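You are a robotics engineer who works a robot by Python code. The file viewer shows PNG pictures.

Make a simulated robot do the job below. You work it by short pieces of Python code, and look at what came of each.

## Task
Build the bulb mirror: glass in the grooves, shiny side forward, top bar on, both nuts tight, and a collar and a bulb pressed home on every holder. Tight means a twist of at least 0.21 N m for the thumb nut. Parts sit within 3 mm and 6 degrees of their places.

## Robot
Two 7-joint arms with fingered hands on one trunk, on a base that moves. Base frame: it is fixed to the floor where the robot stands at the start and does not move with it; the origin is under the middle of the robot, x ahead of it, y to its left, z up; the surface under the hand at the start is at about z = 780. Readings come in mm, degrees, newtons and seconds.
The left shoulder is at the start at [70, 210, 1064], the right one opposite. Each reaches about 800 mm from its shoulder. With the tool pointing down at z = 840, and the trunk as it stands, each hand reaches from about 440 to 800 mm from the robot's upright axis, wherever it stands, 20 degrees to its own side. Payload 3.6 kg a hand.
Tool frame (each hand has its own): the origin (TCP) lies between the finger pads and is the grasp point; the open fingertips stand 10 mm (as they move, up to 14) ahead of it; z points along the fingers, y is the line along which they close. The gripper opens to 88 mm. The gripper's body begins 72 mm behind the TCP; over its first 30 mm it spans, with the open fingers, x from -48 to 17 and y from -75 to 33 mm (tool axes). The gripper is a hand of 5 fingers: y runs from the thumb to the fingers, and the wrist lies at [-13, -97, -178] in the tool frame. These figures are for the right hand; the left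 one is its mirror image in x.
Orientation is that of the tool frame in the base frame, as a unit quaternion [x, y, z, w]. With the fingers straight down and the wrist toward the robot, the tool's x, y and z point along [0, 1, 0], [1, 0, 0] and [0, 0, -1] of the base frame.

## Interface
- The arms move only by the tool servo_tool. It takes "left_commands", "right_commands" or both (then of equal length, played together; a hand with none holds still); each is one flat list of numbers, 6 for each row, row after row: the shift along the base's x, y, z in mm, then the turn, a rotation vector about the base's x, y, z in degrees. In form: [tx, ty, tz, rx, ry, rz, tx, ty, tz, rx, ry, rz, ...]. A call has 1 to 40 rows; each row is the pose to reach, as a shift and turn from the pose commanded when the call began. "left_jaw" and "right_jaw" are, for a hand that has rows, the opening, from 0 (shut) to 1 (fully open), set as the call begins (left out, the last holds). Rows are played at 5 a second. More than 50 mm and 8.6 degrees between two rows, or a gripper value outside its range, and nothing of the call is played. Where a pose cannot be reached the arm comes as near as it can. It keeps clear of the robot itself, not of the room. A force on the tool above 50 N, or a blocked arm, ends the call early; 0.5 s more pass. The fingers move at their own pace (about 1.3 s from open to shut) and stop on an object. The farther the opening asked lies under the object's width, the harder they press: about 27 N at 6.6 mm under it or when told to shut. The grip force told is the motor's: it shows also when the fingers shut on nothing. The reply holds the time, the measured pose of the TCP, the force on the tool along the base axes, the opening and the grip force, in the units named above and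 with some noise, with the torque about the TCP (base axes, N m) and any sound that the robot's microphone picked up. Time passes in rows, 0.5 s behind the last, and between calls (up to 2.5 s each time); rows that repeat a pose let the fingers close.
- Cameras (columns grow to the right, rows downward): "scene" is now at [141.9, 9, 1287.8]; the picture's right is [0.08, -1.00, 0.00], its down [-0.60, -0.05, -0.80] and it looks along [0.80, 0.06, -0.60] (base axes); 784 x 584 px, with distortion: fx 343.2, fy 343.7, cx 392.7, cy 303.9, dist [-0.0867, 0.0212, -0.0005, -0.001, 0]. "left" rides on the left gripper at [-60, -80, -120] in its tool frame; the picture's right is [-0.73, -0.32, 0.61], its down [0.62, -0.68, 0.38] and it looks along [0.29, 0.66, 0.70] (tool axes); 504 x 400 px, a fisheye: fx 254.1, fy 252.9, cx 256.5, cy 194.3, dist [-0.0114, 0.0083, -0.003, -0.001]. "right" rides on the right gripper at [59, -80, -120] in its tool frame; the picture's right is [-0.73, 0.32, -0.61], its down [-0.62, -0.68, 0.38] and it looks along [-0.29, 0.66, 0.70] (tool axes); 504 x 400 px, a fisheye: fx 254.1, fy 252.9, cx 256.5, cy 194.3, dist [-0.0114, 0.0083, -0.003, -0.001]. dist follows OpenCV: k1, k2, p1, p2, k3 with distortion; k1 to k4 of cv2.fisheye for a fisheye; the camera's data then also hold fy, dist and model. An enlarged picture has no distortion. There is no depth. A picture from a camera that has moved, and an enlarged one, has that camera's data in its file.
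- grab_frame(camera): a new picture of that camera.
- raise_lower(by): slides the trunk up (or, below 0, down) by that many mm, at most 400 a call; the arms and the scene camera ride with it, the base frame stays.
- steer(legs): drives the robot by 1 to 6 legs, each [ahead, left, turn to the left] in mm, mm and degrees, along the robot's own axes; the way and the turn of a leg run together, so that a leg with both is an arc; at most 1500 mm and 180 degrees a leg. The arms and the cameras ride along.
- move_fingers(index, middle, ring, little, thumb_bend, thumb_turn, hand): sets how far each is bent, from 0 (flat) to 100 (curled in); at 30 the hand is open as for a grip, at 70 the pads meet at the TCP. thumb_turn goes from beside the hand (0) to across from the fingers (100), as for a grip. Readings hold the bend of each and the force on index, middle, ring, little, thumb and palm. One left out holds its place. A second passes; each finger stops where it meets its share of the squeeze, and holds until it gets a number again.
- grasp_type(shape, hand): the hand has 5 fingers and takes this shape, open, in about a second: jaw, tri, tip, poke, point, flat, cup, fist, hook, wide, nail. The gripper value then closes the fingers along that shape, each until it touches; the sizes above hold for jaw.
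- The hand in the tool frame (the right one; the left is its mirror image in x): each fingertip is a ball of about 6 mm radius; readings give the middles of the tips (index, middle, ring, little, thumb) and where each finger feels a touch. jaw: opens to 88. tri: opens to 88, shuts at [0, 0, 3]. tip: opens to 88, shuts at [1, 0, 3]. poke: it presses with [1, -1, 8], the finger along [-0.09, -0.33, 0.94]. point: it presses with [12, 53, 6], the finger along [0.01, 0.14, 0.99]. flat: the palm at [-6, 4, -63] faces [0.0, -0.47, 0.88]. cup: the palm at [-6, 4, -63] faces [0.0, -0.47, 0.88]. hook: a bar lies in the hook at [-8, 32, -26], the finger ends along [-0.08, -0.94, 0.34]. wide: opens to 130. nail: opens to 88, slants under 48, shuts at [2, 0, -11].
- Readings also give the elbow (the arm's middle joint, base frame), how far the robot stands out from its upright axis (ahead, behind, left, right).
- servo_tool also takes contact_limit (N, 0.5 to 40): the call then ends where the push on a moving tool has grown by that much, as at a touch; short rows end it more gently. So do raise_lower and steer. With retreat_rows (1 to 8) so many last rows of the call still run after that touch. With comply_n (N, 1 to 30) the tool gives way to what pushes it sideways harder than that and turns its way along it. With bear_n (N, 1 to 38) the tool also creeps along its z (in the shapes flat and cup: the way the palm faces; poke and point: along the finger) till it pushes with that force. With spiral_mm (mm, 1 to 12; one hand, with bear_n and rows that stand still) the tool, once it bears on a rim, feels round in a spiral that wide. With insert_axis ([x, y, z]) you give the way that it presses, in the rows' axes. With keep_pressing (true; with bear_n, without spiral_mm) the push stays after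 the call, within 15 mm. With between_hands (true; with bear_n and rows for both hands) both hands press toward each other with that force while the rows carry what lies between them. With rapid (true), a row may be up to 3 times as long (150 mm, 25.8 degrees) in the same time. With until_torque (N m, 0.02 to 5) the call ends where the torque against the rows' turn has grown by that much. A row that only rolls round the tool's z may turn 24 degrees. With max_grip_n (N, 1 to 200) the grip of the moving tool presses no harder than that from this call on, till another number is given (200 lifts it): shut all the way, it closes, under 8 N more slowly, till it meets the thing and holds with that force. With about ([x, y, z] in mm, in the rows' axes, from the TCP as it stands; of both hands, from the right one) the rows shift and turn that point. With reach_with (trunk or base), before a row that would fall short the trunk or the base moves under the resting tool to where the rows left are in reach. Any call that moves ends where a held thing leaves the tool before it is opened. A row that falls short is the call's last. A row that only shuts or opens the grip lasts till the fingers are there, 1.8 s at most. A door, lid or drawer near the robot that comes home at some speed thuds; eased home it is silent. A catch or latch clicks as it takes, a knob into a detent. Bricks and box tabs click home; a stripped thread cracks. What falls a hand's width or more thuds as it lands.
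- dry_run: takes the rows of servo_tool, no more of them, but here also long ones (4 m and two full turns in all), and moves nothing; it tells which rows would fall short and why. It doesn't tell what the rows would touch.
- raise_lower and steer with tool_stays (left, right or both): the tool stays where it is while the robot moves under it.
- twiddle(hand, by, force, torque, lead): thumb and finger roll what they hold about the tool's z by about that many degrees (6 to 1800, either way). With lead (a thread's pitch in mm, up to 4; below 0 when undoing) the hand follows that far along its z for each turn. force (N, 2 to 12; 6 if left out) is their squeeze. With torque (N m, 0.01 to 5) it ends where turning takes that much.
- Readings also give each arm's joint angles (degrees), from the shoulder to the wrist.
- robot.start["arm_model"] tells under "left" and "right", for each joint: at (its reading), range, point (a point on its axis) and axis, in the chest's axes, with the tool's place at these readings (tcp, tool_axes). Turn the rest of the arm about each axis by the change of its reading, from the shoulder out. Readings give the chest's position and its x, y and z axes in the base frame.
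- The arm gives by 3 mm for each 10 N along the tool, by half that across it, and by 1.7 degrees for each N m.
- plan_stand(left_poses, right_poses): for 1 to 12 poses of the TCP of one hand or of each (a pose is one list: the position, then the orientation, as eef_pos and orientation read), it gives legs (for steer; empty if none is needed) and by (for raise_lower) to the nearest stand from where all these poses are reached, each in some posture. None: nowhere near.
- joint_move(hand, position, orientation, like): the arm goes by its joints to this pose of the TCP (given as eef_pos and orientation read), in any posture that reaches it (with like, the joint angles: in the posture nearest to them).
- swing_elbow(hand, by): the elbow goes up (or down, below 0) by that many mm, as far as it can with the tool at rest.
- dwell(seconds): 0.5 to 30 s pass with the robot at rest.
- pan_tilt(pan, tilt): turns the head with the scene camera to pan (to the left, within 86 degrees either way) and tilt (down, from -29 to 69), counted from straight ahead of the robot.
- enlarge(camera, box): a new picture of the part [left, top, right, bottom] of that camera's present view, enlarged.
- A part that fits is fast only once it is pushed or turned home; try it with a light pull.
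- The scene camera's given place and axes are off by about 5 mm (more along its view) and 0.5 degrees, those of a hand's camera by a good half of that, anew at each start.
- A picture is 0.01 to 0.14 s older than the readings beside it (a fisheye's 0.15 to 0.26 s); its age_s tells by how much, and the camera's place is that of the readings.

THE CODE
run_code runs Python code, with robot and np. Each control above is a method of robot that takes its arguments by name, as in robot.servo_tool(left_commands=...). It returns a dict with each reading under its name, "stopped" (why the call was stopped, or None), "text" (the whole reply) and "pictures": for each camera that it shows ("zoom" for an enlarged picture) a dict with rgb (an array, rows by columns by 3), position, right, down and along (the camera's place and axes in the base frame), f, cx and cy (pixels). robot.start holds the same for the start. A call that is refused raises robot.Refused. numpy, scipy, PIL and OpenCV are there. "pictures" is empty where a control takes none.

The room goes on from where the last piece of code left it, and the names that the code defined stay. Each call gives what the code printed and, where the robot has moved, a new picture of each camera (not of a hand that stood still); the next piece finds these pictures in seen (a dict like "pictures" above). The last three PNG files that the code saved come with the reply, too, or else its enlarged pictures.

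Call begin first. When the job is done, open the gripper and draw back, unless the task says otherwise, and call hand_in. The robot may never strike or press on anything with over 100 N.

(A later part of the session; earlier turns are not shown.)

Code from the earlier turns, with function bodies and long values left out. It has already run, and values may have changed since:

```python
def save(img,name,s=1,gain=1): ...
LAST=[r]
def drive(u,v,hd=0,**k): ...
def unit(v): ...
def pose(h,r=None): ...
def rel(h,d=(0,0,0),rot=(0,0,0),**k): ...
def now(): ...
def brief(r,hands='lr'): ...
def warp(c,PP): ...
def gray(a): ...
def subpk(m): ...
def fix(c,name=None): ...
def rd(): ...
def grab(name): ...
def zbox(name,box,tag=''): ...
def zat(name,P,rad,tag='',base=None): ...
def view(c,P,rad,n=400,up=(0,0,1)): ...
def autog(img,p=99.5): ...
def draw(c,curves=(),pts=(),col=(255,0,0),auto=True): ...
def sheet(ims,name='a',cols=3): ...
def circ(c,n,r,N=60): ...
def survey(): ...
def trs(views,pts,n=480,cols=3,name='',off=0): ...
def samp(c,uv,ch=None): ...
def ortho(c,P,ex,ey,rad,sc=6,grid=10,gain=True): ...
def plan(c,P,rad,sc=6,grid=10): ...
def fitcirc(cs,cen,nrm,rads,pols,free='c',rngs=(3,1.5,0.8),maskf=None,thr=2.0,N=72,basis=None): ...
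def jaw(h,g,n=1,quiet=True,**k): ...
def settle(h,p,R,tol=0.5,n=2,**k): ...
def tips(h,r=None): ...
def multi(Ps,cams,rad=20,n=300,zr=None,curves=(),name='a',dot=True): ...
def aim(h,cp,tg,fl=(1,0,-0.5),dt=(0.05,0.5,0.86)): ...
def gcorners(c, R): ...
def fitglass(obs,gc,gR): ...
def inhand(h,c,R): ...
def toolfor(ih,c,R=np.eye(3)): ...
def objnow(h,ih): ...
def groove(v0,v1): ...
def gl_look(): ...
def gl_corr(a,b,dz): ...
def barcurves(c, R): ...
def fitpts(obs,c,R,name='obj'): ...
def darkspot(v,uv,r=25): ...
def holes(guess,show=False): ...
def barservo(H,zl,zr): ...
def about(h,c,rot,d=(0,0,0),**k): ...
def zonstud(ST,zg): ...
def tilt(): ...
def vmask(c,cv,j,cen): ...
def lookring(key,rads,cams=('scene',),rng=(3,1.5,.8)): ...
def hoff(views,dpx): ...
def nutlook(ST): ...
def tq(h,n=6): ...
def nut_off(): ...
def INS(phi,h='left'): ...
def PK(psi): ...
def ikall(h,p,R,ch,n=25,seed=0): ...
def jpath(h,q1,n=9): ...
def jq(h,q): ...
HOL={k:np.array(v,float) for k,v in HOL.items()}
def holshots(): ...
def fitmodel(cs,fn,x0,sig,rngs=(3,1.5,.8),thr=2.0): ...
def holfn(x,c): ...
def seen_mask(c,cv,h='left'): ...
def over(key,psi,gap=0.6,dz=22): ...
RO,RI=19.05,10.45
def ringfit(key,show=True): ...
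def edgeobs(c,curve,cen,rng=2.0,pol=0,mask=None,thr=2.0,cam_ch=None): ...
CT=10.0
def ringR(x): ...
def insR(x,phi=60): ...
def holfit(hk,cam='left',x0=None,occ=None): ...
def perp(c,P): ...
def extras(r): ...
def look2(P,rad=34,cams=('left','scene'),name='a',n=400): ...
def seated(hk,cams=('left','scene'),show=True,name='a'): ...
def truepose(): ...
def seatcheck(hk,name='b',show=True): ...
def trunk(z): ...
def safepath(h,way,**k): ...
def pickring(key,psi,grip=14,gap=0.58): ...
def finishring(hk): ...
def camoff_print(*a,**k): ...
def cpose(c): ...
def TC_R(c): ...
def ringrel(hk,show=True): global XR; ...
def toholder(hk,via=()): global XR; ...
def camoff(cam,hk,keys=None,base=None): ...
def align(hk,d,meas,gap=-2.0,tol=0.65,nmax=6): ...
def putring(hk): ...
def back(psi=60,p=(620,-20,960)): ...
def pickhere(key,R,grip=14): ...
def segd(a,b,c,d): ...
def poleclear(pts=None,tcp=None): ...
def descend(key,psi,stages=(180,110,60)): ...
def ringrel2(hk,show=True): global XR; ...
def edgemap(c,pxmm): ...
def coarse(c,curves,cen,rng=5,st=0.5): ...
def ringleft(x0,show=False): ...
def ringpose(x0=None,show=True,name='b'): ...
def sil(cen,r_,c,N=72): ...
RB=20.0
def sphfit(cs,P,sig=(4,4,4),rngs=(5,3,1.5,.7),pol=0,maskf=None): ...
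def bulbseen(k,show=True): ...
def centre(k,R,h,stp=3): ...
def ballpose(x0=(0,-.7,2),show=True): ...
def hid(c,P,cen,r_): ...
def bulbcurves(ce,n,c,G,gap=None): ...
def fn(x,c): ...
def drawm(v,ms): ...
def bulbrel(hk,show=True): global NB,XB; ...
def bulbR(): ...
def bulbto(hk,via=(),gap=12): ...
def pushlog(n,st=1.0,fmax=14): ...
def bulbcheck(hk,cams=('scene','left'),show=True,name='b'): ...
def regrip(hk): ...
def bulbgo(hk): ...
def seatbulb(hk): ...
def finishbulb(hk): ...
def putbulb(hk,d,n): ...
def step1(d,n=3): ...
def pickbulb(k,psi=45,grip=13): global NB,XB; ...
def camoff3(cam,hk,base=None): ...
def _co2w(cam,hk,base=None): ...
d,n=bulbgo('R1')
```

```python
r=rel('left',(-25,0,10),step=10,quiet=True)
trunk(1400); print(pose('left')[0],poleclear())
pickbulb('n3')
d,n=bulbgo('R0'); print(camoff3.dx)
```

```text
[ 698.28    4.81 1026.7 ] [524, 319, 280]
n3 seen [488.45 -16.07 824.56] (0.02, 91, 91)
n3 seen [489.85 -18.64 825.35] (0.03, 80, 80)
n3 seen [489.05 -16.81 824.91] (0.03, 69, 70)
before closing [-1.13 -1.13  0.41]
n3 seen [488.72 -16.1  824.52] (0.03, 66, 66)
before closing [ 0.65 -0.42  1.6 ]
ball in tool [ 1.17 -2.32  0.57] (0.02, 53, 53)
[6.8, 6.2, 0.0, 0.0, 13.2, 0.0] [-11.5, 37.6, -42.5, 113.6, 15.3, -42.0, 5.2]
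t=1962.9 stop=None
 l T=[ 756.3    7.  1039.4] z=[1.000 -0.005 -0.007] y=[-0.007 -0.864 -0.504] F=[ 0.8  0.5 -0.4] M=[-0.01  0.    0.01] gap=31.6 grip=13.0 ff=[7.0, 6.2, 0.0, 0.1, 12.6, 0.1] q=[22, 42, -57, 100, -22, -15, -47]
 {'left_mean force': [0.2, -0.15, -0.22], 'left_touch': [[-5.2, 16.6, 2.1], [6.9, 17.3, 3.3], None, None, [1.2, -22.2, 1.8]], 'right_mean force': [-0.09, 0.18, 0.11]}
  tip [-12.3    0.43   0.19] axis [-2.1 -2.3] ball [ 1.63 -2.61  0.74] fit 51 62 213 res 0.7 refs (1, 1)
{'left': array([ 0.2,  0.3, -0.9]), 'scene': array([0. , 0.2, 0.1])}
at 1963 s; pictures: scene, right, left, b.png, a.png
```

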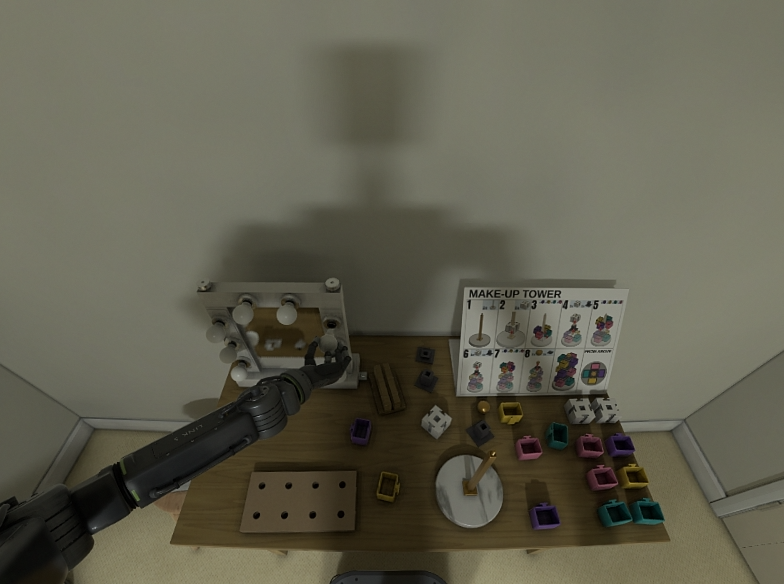

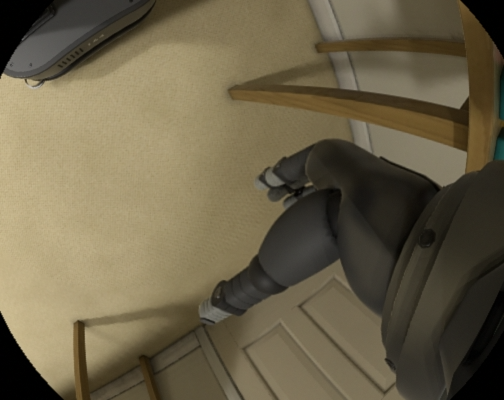

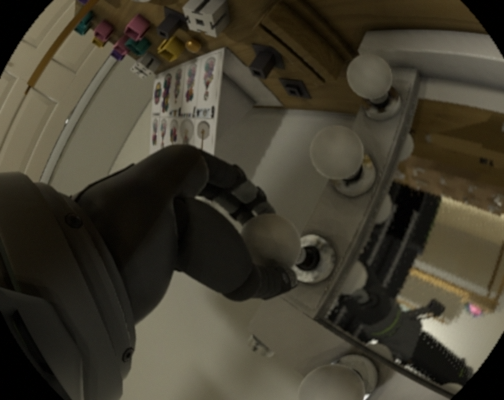

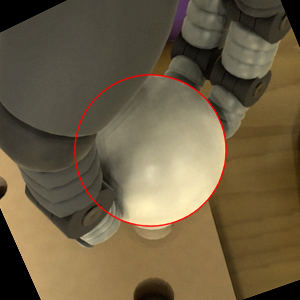

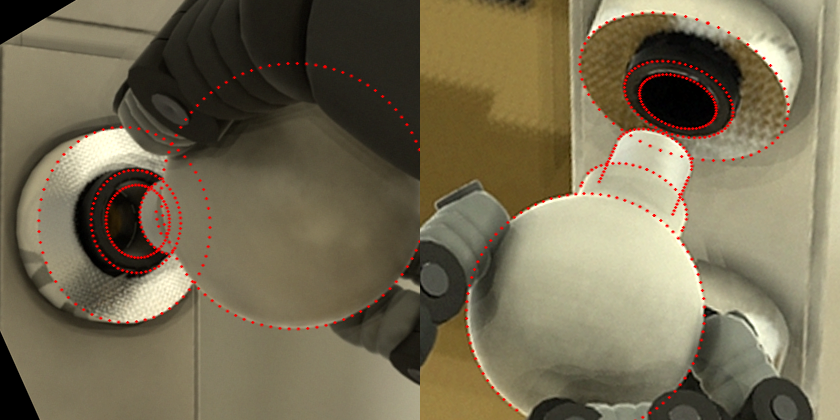

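```python
putbulb('R0',d,n)
```

```text
tip [-3.88  0.33  0.08] axis [0.  0.5] ball [ 1.68 -2.51  0.91] fit 54 70 216 res 0.8 refs (1, 1)
pushed [-5.5  1.   2. ] at [-25.61  -3.13  -3.24] ['snap']
pull [2.7 0.3 3. ] moved -1.0 {}
R0 bulb off its place by [-0.52  0.08  0.52] fits [88, 87]
at 1987 s; pictures: scene, left, a.png, b.png
```

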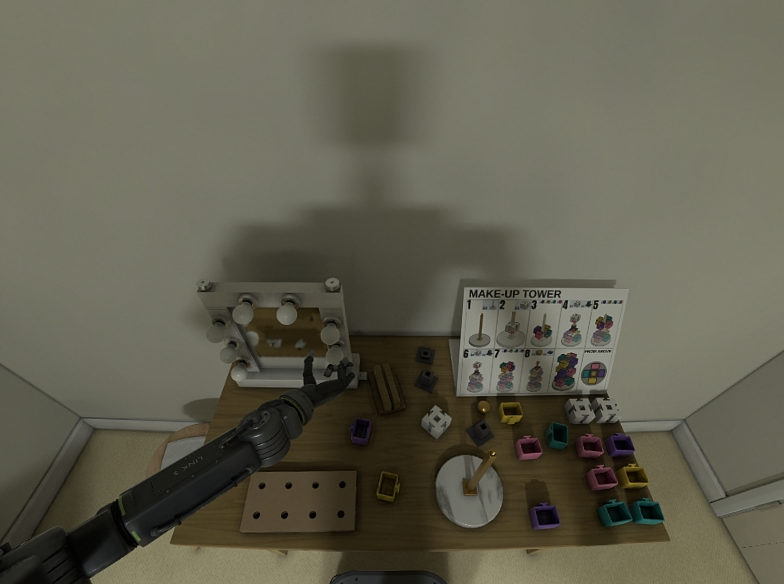

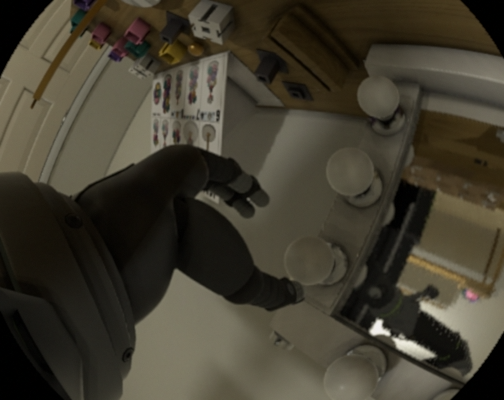

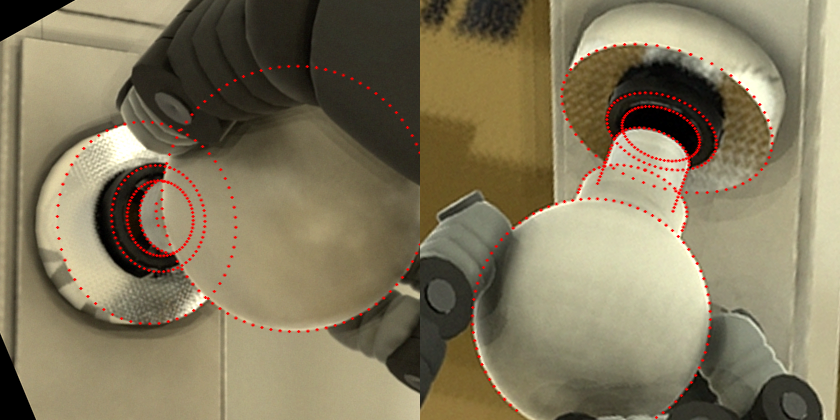

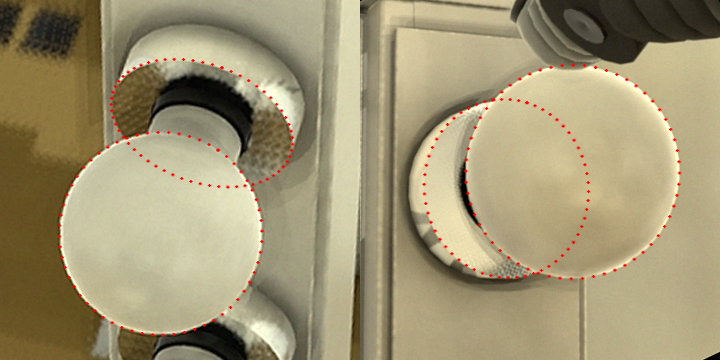

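```python
r=rel('left',(-40,0,10),step=10,quiet=True,jaw=1.0)
safepath('left',[((600,200,1060),INS(60))],step=20,quiet=True)
drive(190,130); r=robot.pan_tilt(pan=0,tilt=42); LAST[0]=r
now(); g=grab('scene'); ims=[]
for k in HOL:
    P=HOL[k]-[26,0,0]; c=zat('scene',HOL[k]-[8,0,0],50,base=g)
    x,e=sphfit([c],P,(.5,2,2),rngs=(3,2,1,.6)); o=x-P
    def fn(y,c):
        ce=HOL[k]+o+[y[0],y[1],-0.45]; n=unit([1,y[2],y[3]]); a=circ(ce,n,RO,90); f=circ(ce+n*CT,n,RO,90); d=unit((ce-c['position'])*[0,1,1])
        vis=lambda Q:~hid(c,Q,x,RB+1.5)&~hid(c,Q,x+[26,0,0],11)
        return [(a,ce,0,vis(a)),(f,ce+n*CT,0,vis(f)&((f-ce)@d<-4))]
    y,e2=fitmodel([c],fn,[3.7,0,0,0.013],[3,.5,.03,.03],rngs=(2.5,1.5,1,.6),thr=1.2)
    print(k,'bulb',np.round(o,1),e[1],'| collar face behind holder rim',round(y[0],2),'tilt',np.round(np.degrees(y[2:]),1),e2)
    ims.append(draw(view(c,HOL[k]-[8,0,0],42,300)))
sheet(ims,'b',4)
save(autog(zat('scene',(825,133,975),260)['rgb']),'a')
```

```text
base [185.24 129.74   0.3 ] None
L0 bulb [-2.5 -0.9  2.6] 89 | collar face behind holder rim 3.57 tilt [-0.2 -0.4] (0.07, 89, 89)
L1 bulb [-2.3 -0.8  3.1] 80 | collar face behind holder rim 3.69 tilt [1.9 7.6] (0.12, 51, 51)
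L2 bulb [-0.5 -0.1  0.6] 55 | collar face behind holder rim 4.35 tilt [-1.   0.2] (0.03, 45, 45)
R0 bulb [-1.1  0.1  1. ] 79 | collar face behind holder rim 3.74 tilt [0.2 1. ] (0.07, 96, 96)
R1 bulb [-0.3 -0.1 -0.1] 75 | collar face behind holder rim 4.17 tilt [0.5 0.6] (0.05, 54, 55)
R2 bulb [ 0.   0.1 -0.5] 41 | collar face behind holder rim 4.24 tilt [1.1 0.4] (0.03, 46, 47)
TL bulb [-1.5 -0.3  1.7] 91 | collar face behind holder rim 3.16 tilt [-0.1 -0.2] (0.06, 93, 94)
TR bulb [-1.9  0.1  1.8] 91 | collar face behind holder rim 3.59 tilt [0.4 0.1] (0.06, 90, 93)
at 1996 s; pictures: scene, right, left, b.png, a.png
```

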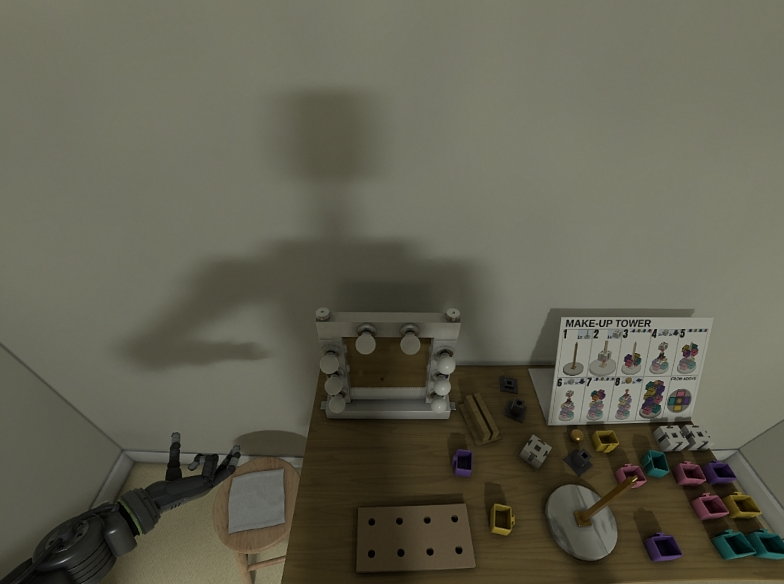

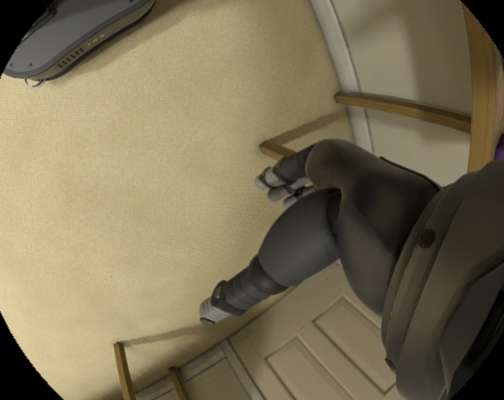

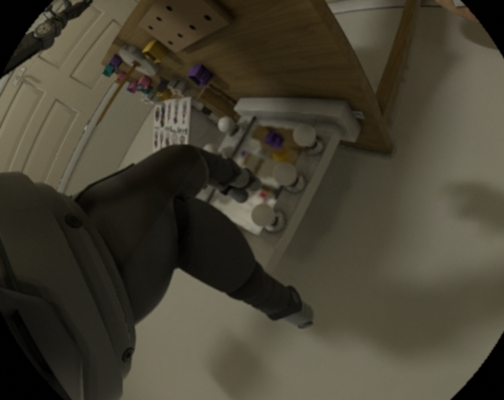

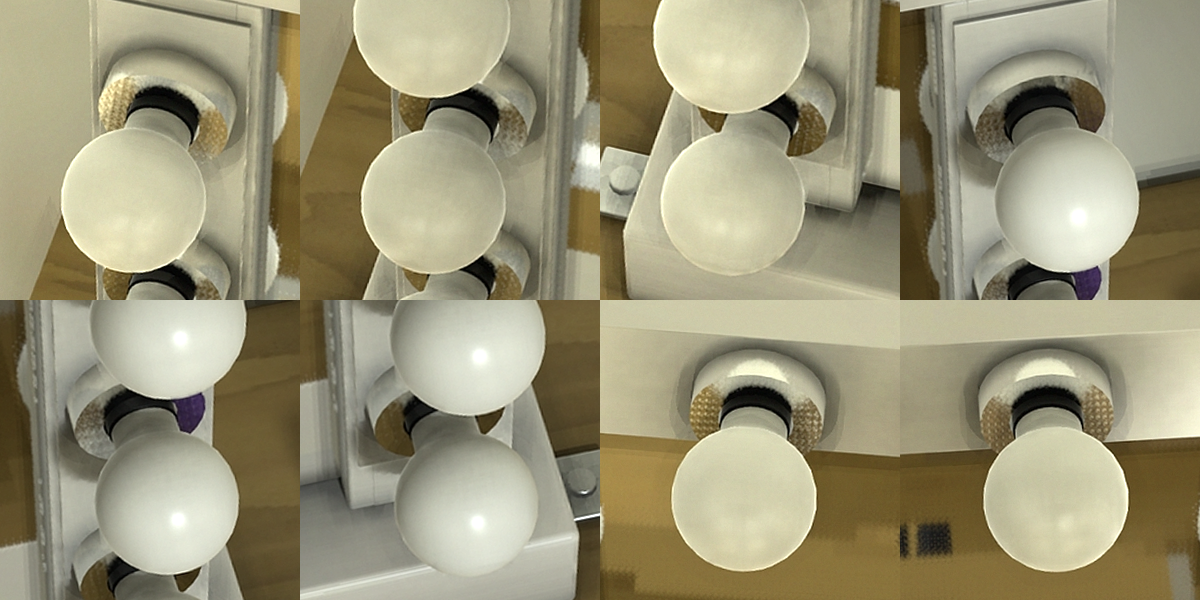

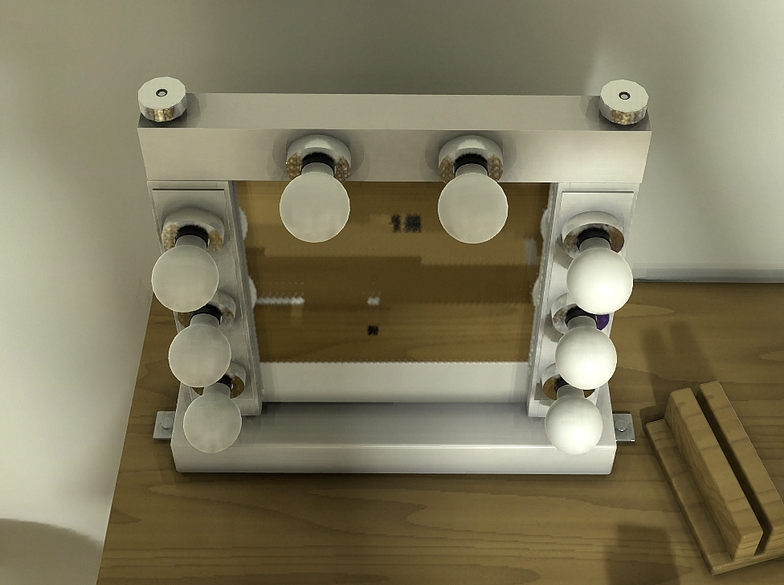

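```python
safepath('left',[((600,450,1130),None)],step=20,quiet=True)
trunk(1200); r=robot.pan_tilt(pan=0,tilt=36); LAST[0]=r
now(); g=grab('scene'); ims=[]
for k in HOL:
    P=HOL[k]-[26,0,0]; c=zat('scene',HOL[k]-[8,0,0],50,base=g)
    x,e=sphfit([c],P,(.3,1,1),rngs=(3,2,1,.6)); E,a=perp(c,P); o=E.T@(E@(x-P))
    def fn(y,c):
        ce=HOL[k]+o+[y[0],y[1],-0.45]; n=unit([1,y[2],y[3]]); a=circ(ce,n,RO,90); f=circ(ce+n*CT,n,RO,90); d=unit((ce-c['position'])*[0,1,1])
        vis=lambda Q:~hid(c,Q,x,RB+1.5)&~hid(c,Q,x+[26,0,0],11)
        return [(a,ce,0,vis(a)),(f,ce+n*CT,0,vis(f)&((f-ce)@d<-4))]
    y,e2=fitmodel([c],fn,[3.7,0,0,0.013],[3,.5,.03,.03],rngs=(2.5,1.5,1,.6),thr=1.2)
    print(k,'bulb',np.round(o,1),e[1],'| collar face behind holder rim',round(y[0],2),'tilt',np.round(np.degrees(y[2:]),1),e2)
    ims.append(drawm(view(c,HOL[k]-[8,0,0],42,300),fn(y,c)))
sheet(ims,'b',4)
save(autog(zat('scene',(825,133,975),280)['rgb']),'a')
```

```text
L0 bulb [-0.3 -0.1 -0.3] 90 | collar face behind holder rim 3.97 tilt [-0.1  0.3] (0.04, 87, 88)
L1 bulb [-0.1 -0.  -0.1] 91 | collar face behind holder rim 3.65 tilt [-0.3  0.2] (0.06, 97, 98)
L2 bulb [-0.2 -0.  -0.2] 85 | collar face behind holder rim 4.02 tilt [-0.1  0.4] (0.07, 82, 82)
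R0 bulb [-0.2 -0.2 -0.2] 84 | collar face behind holder rim 3.37 tilt [-0.2  0.5] (0.05, 95, 96)
R1 bulb [-0.1 -0.  -0. ] 89 | collar face behind holder rim 3.68 tilt [0.2 0.4] (0.07, 94, 96)
R2 bulb [-0.2 -0.1 -0.1] 80 | collar face behind holder rim 3.9 tilt [0.4 1.1] (0.06, 79, 79)
TL bulb [-0.1  0.  -0.2] 89 | collar face behind holder rim 3.28 tilt [-0.3  0.7] (0.04, 86, 87)
TR bulb [-0.2 -0.  -0.3] 90 | collar face behind holder rim 3.76 tilt [-0.2  0.5] (0.04, 88, 92)
at 2002 s; pictures: scene, right, left, b.png, a.png
```

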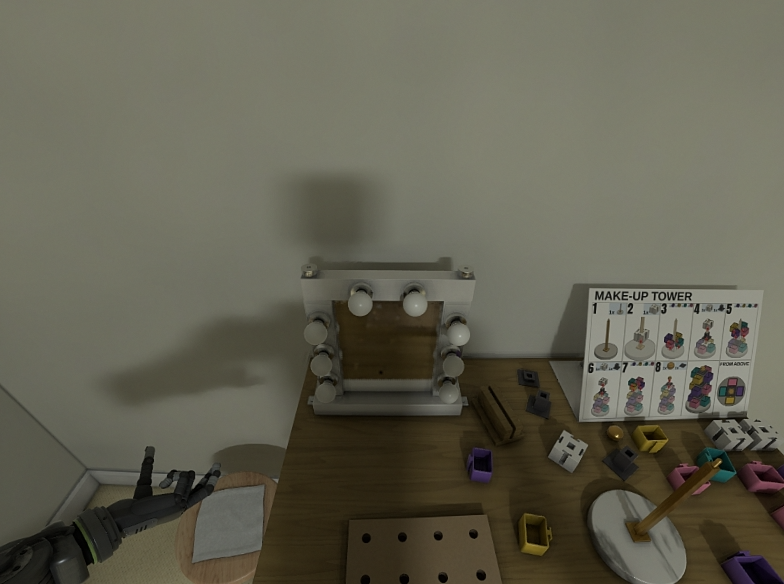

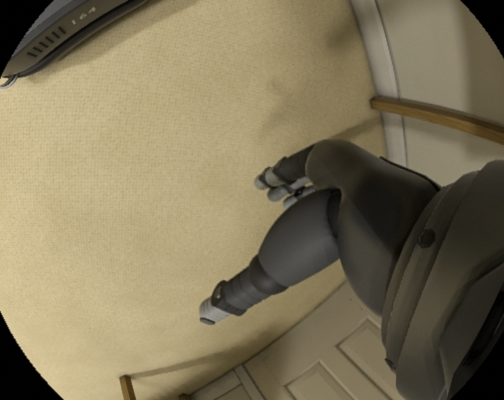

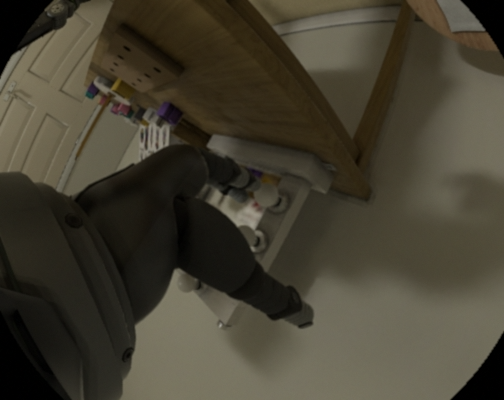

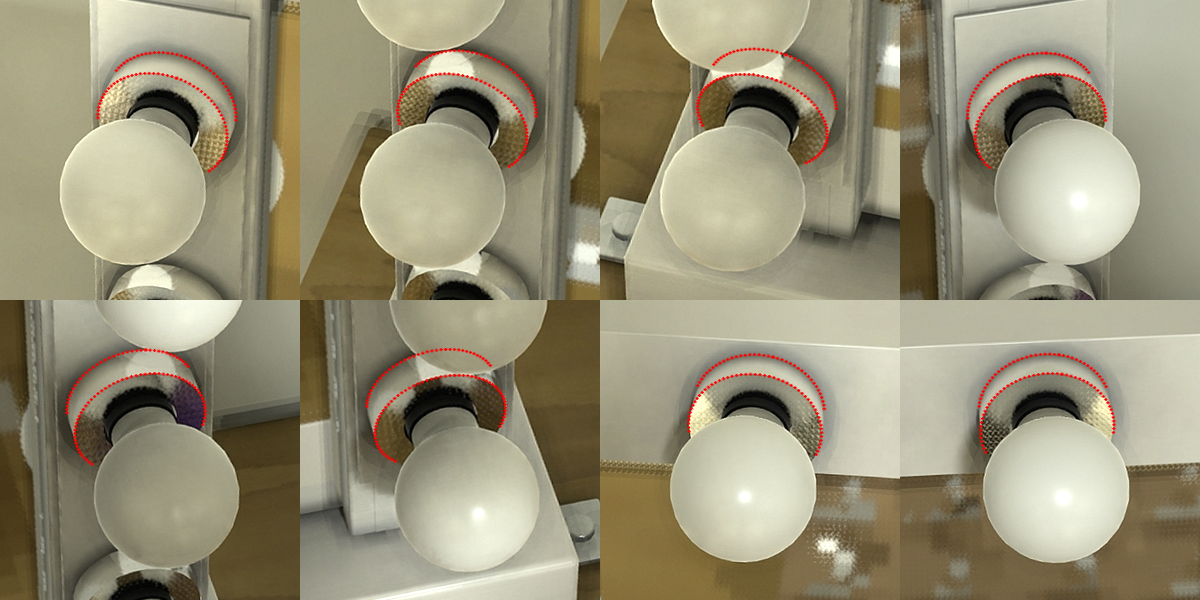

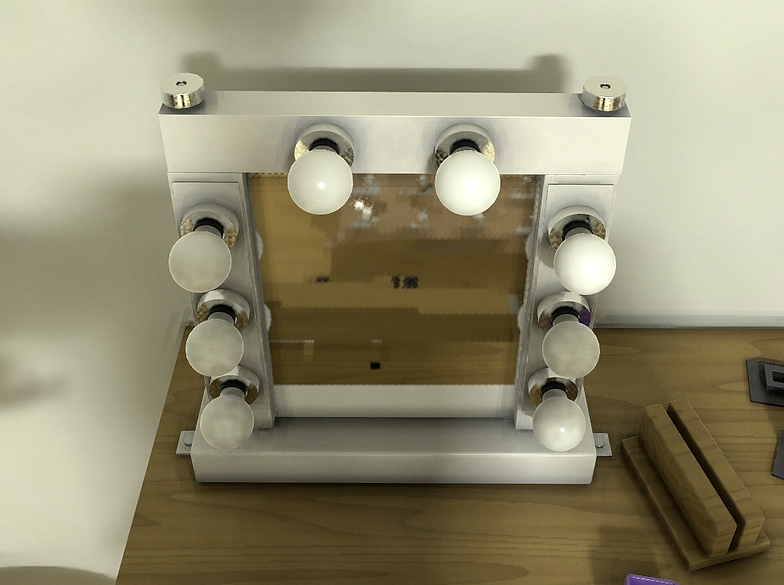

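```python
trunk(1330); drive(170,-150); r=robot.pan_tilt(pan=0,tilt=50); LAST[0]=r; now()
g=grab('scene'); g0=fix(robot.start['pictures']['scene'],'scene')
a=ortho(g0,(700,-180,800),(0,-1,0),(-1,0,0),(540,290),1.1,0); b=ortho(g,(700,-180,800),(0,-1,0),(-1,0,0),(540,290),1.1,0)
save(np.vstack([a,b]),'a'); brief(LAST[0])
```

```text
base [ 175.42 -152.81    0.1 ] None
t=2007.5 stop=None
 l T=[ 582.1  169.6 1059. ] z=[1.000 0.003 -0.000] y=[0.002 -0.864 -0.503] F=[-1.1  0.1  0.7] M=[-0.02 -0.    0.05] gap=86.3 grip=0.1 ff=[0.1, 0.1, 0.0, 0.0, 0.0, 0.1] q=[-54, 61, 20, 125, -35, 10, -30]
 r T=[ 174.6 -637.3  634.5] z=[-0.572 -0.425 -0.701] y=[0.783 -0.028 -0.622] F=[0.5 0.2 0.1] M=[-0.02  0.02 -0.01] gap=87.9 grip=0.1 ff=[0.0, 0.0, 0.0, 0.0, 0.0, 0.0] q=[-36, 26, 0, 59, 0, -25, 0]
 {'left_mean force': [-0.01, 0.11, -0.13], 'right_mean force': [0.09, -0.46, 0.44]}
at 2008 s; pictures: scene, right, left, a.png
```

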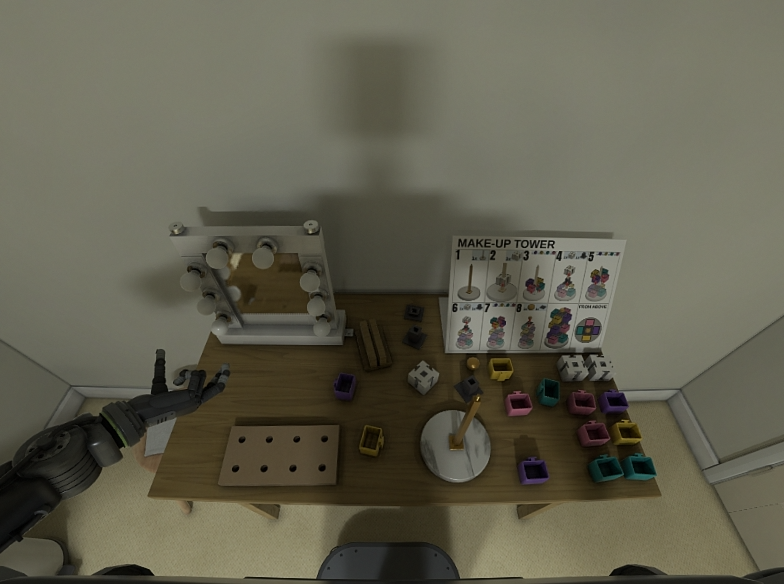

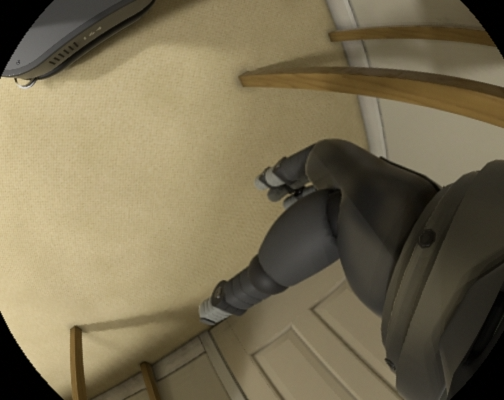

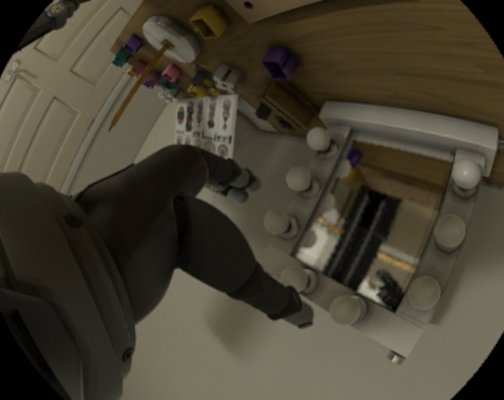

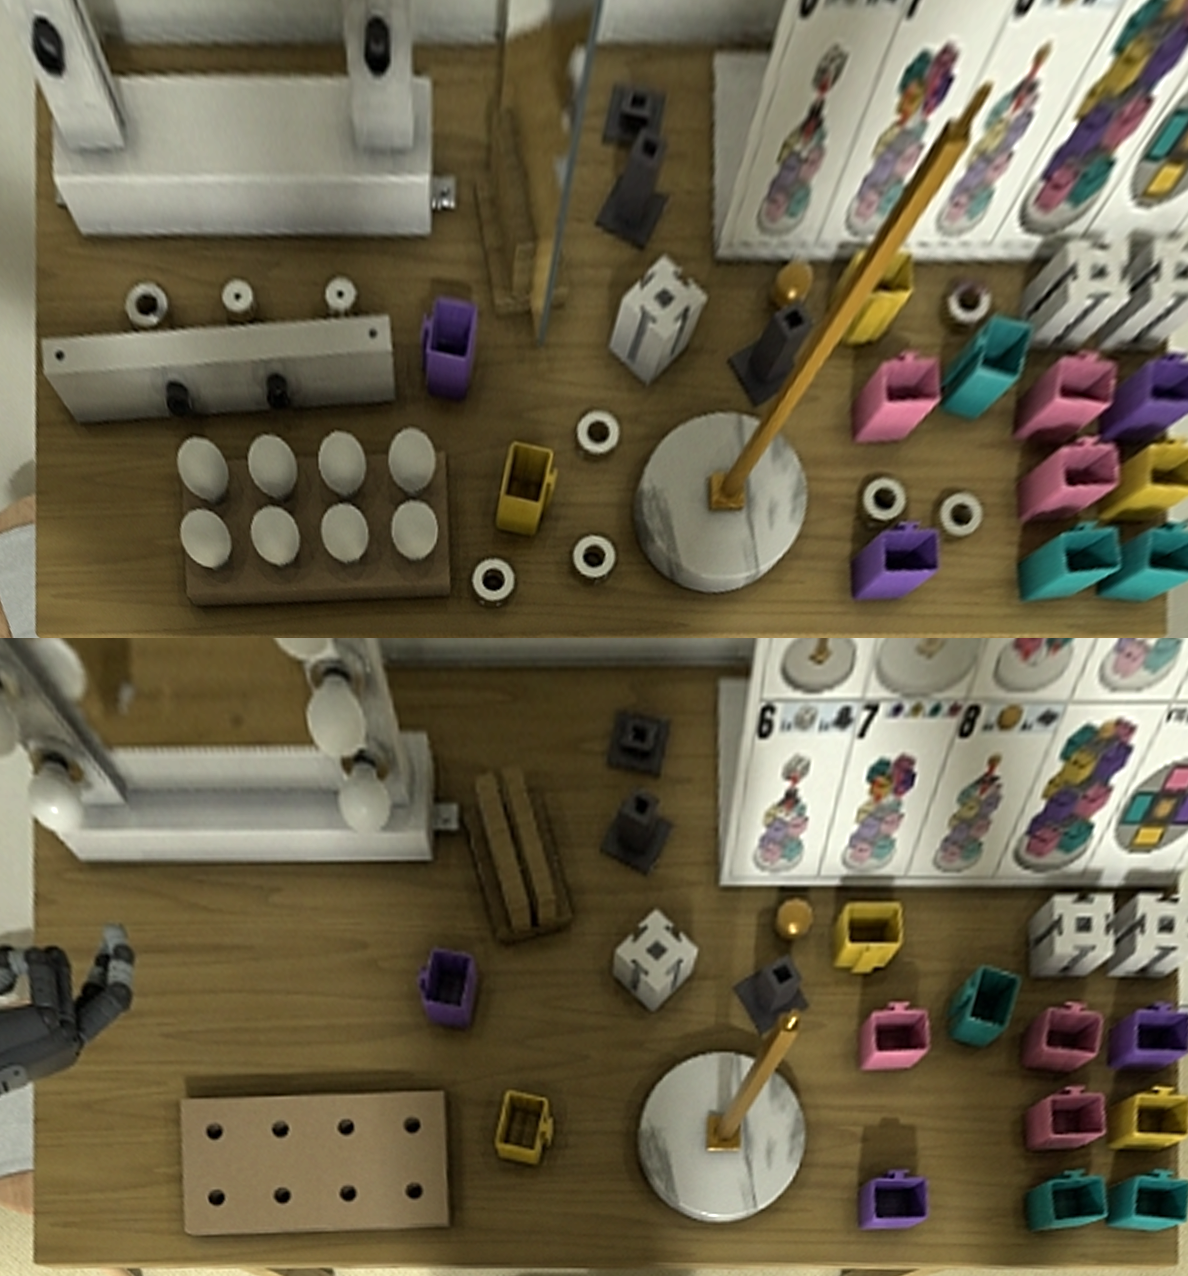

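Request:
hand_in()

```text
Handed in.
```

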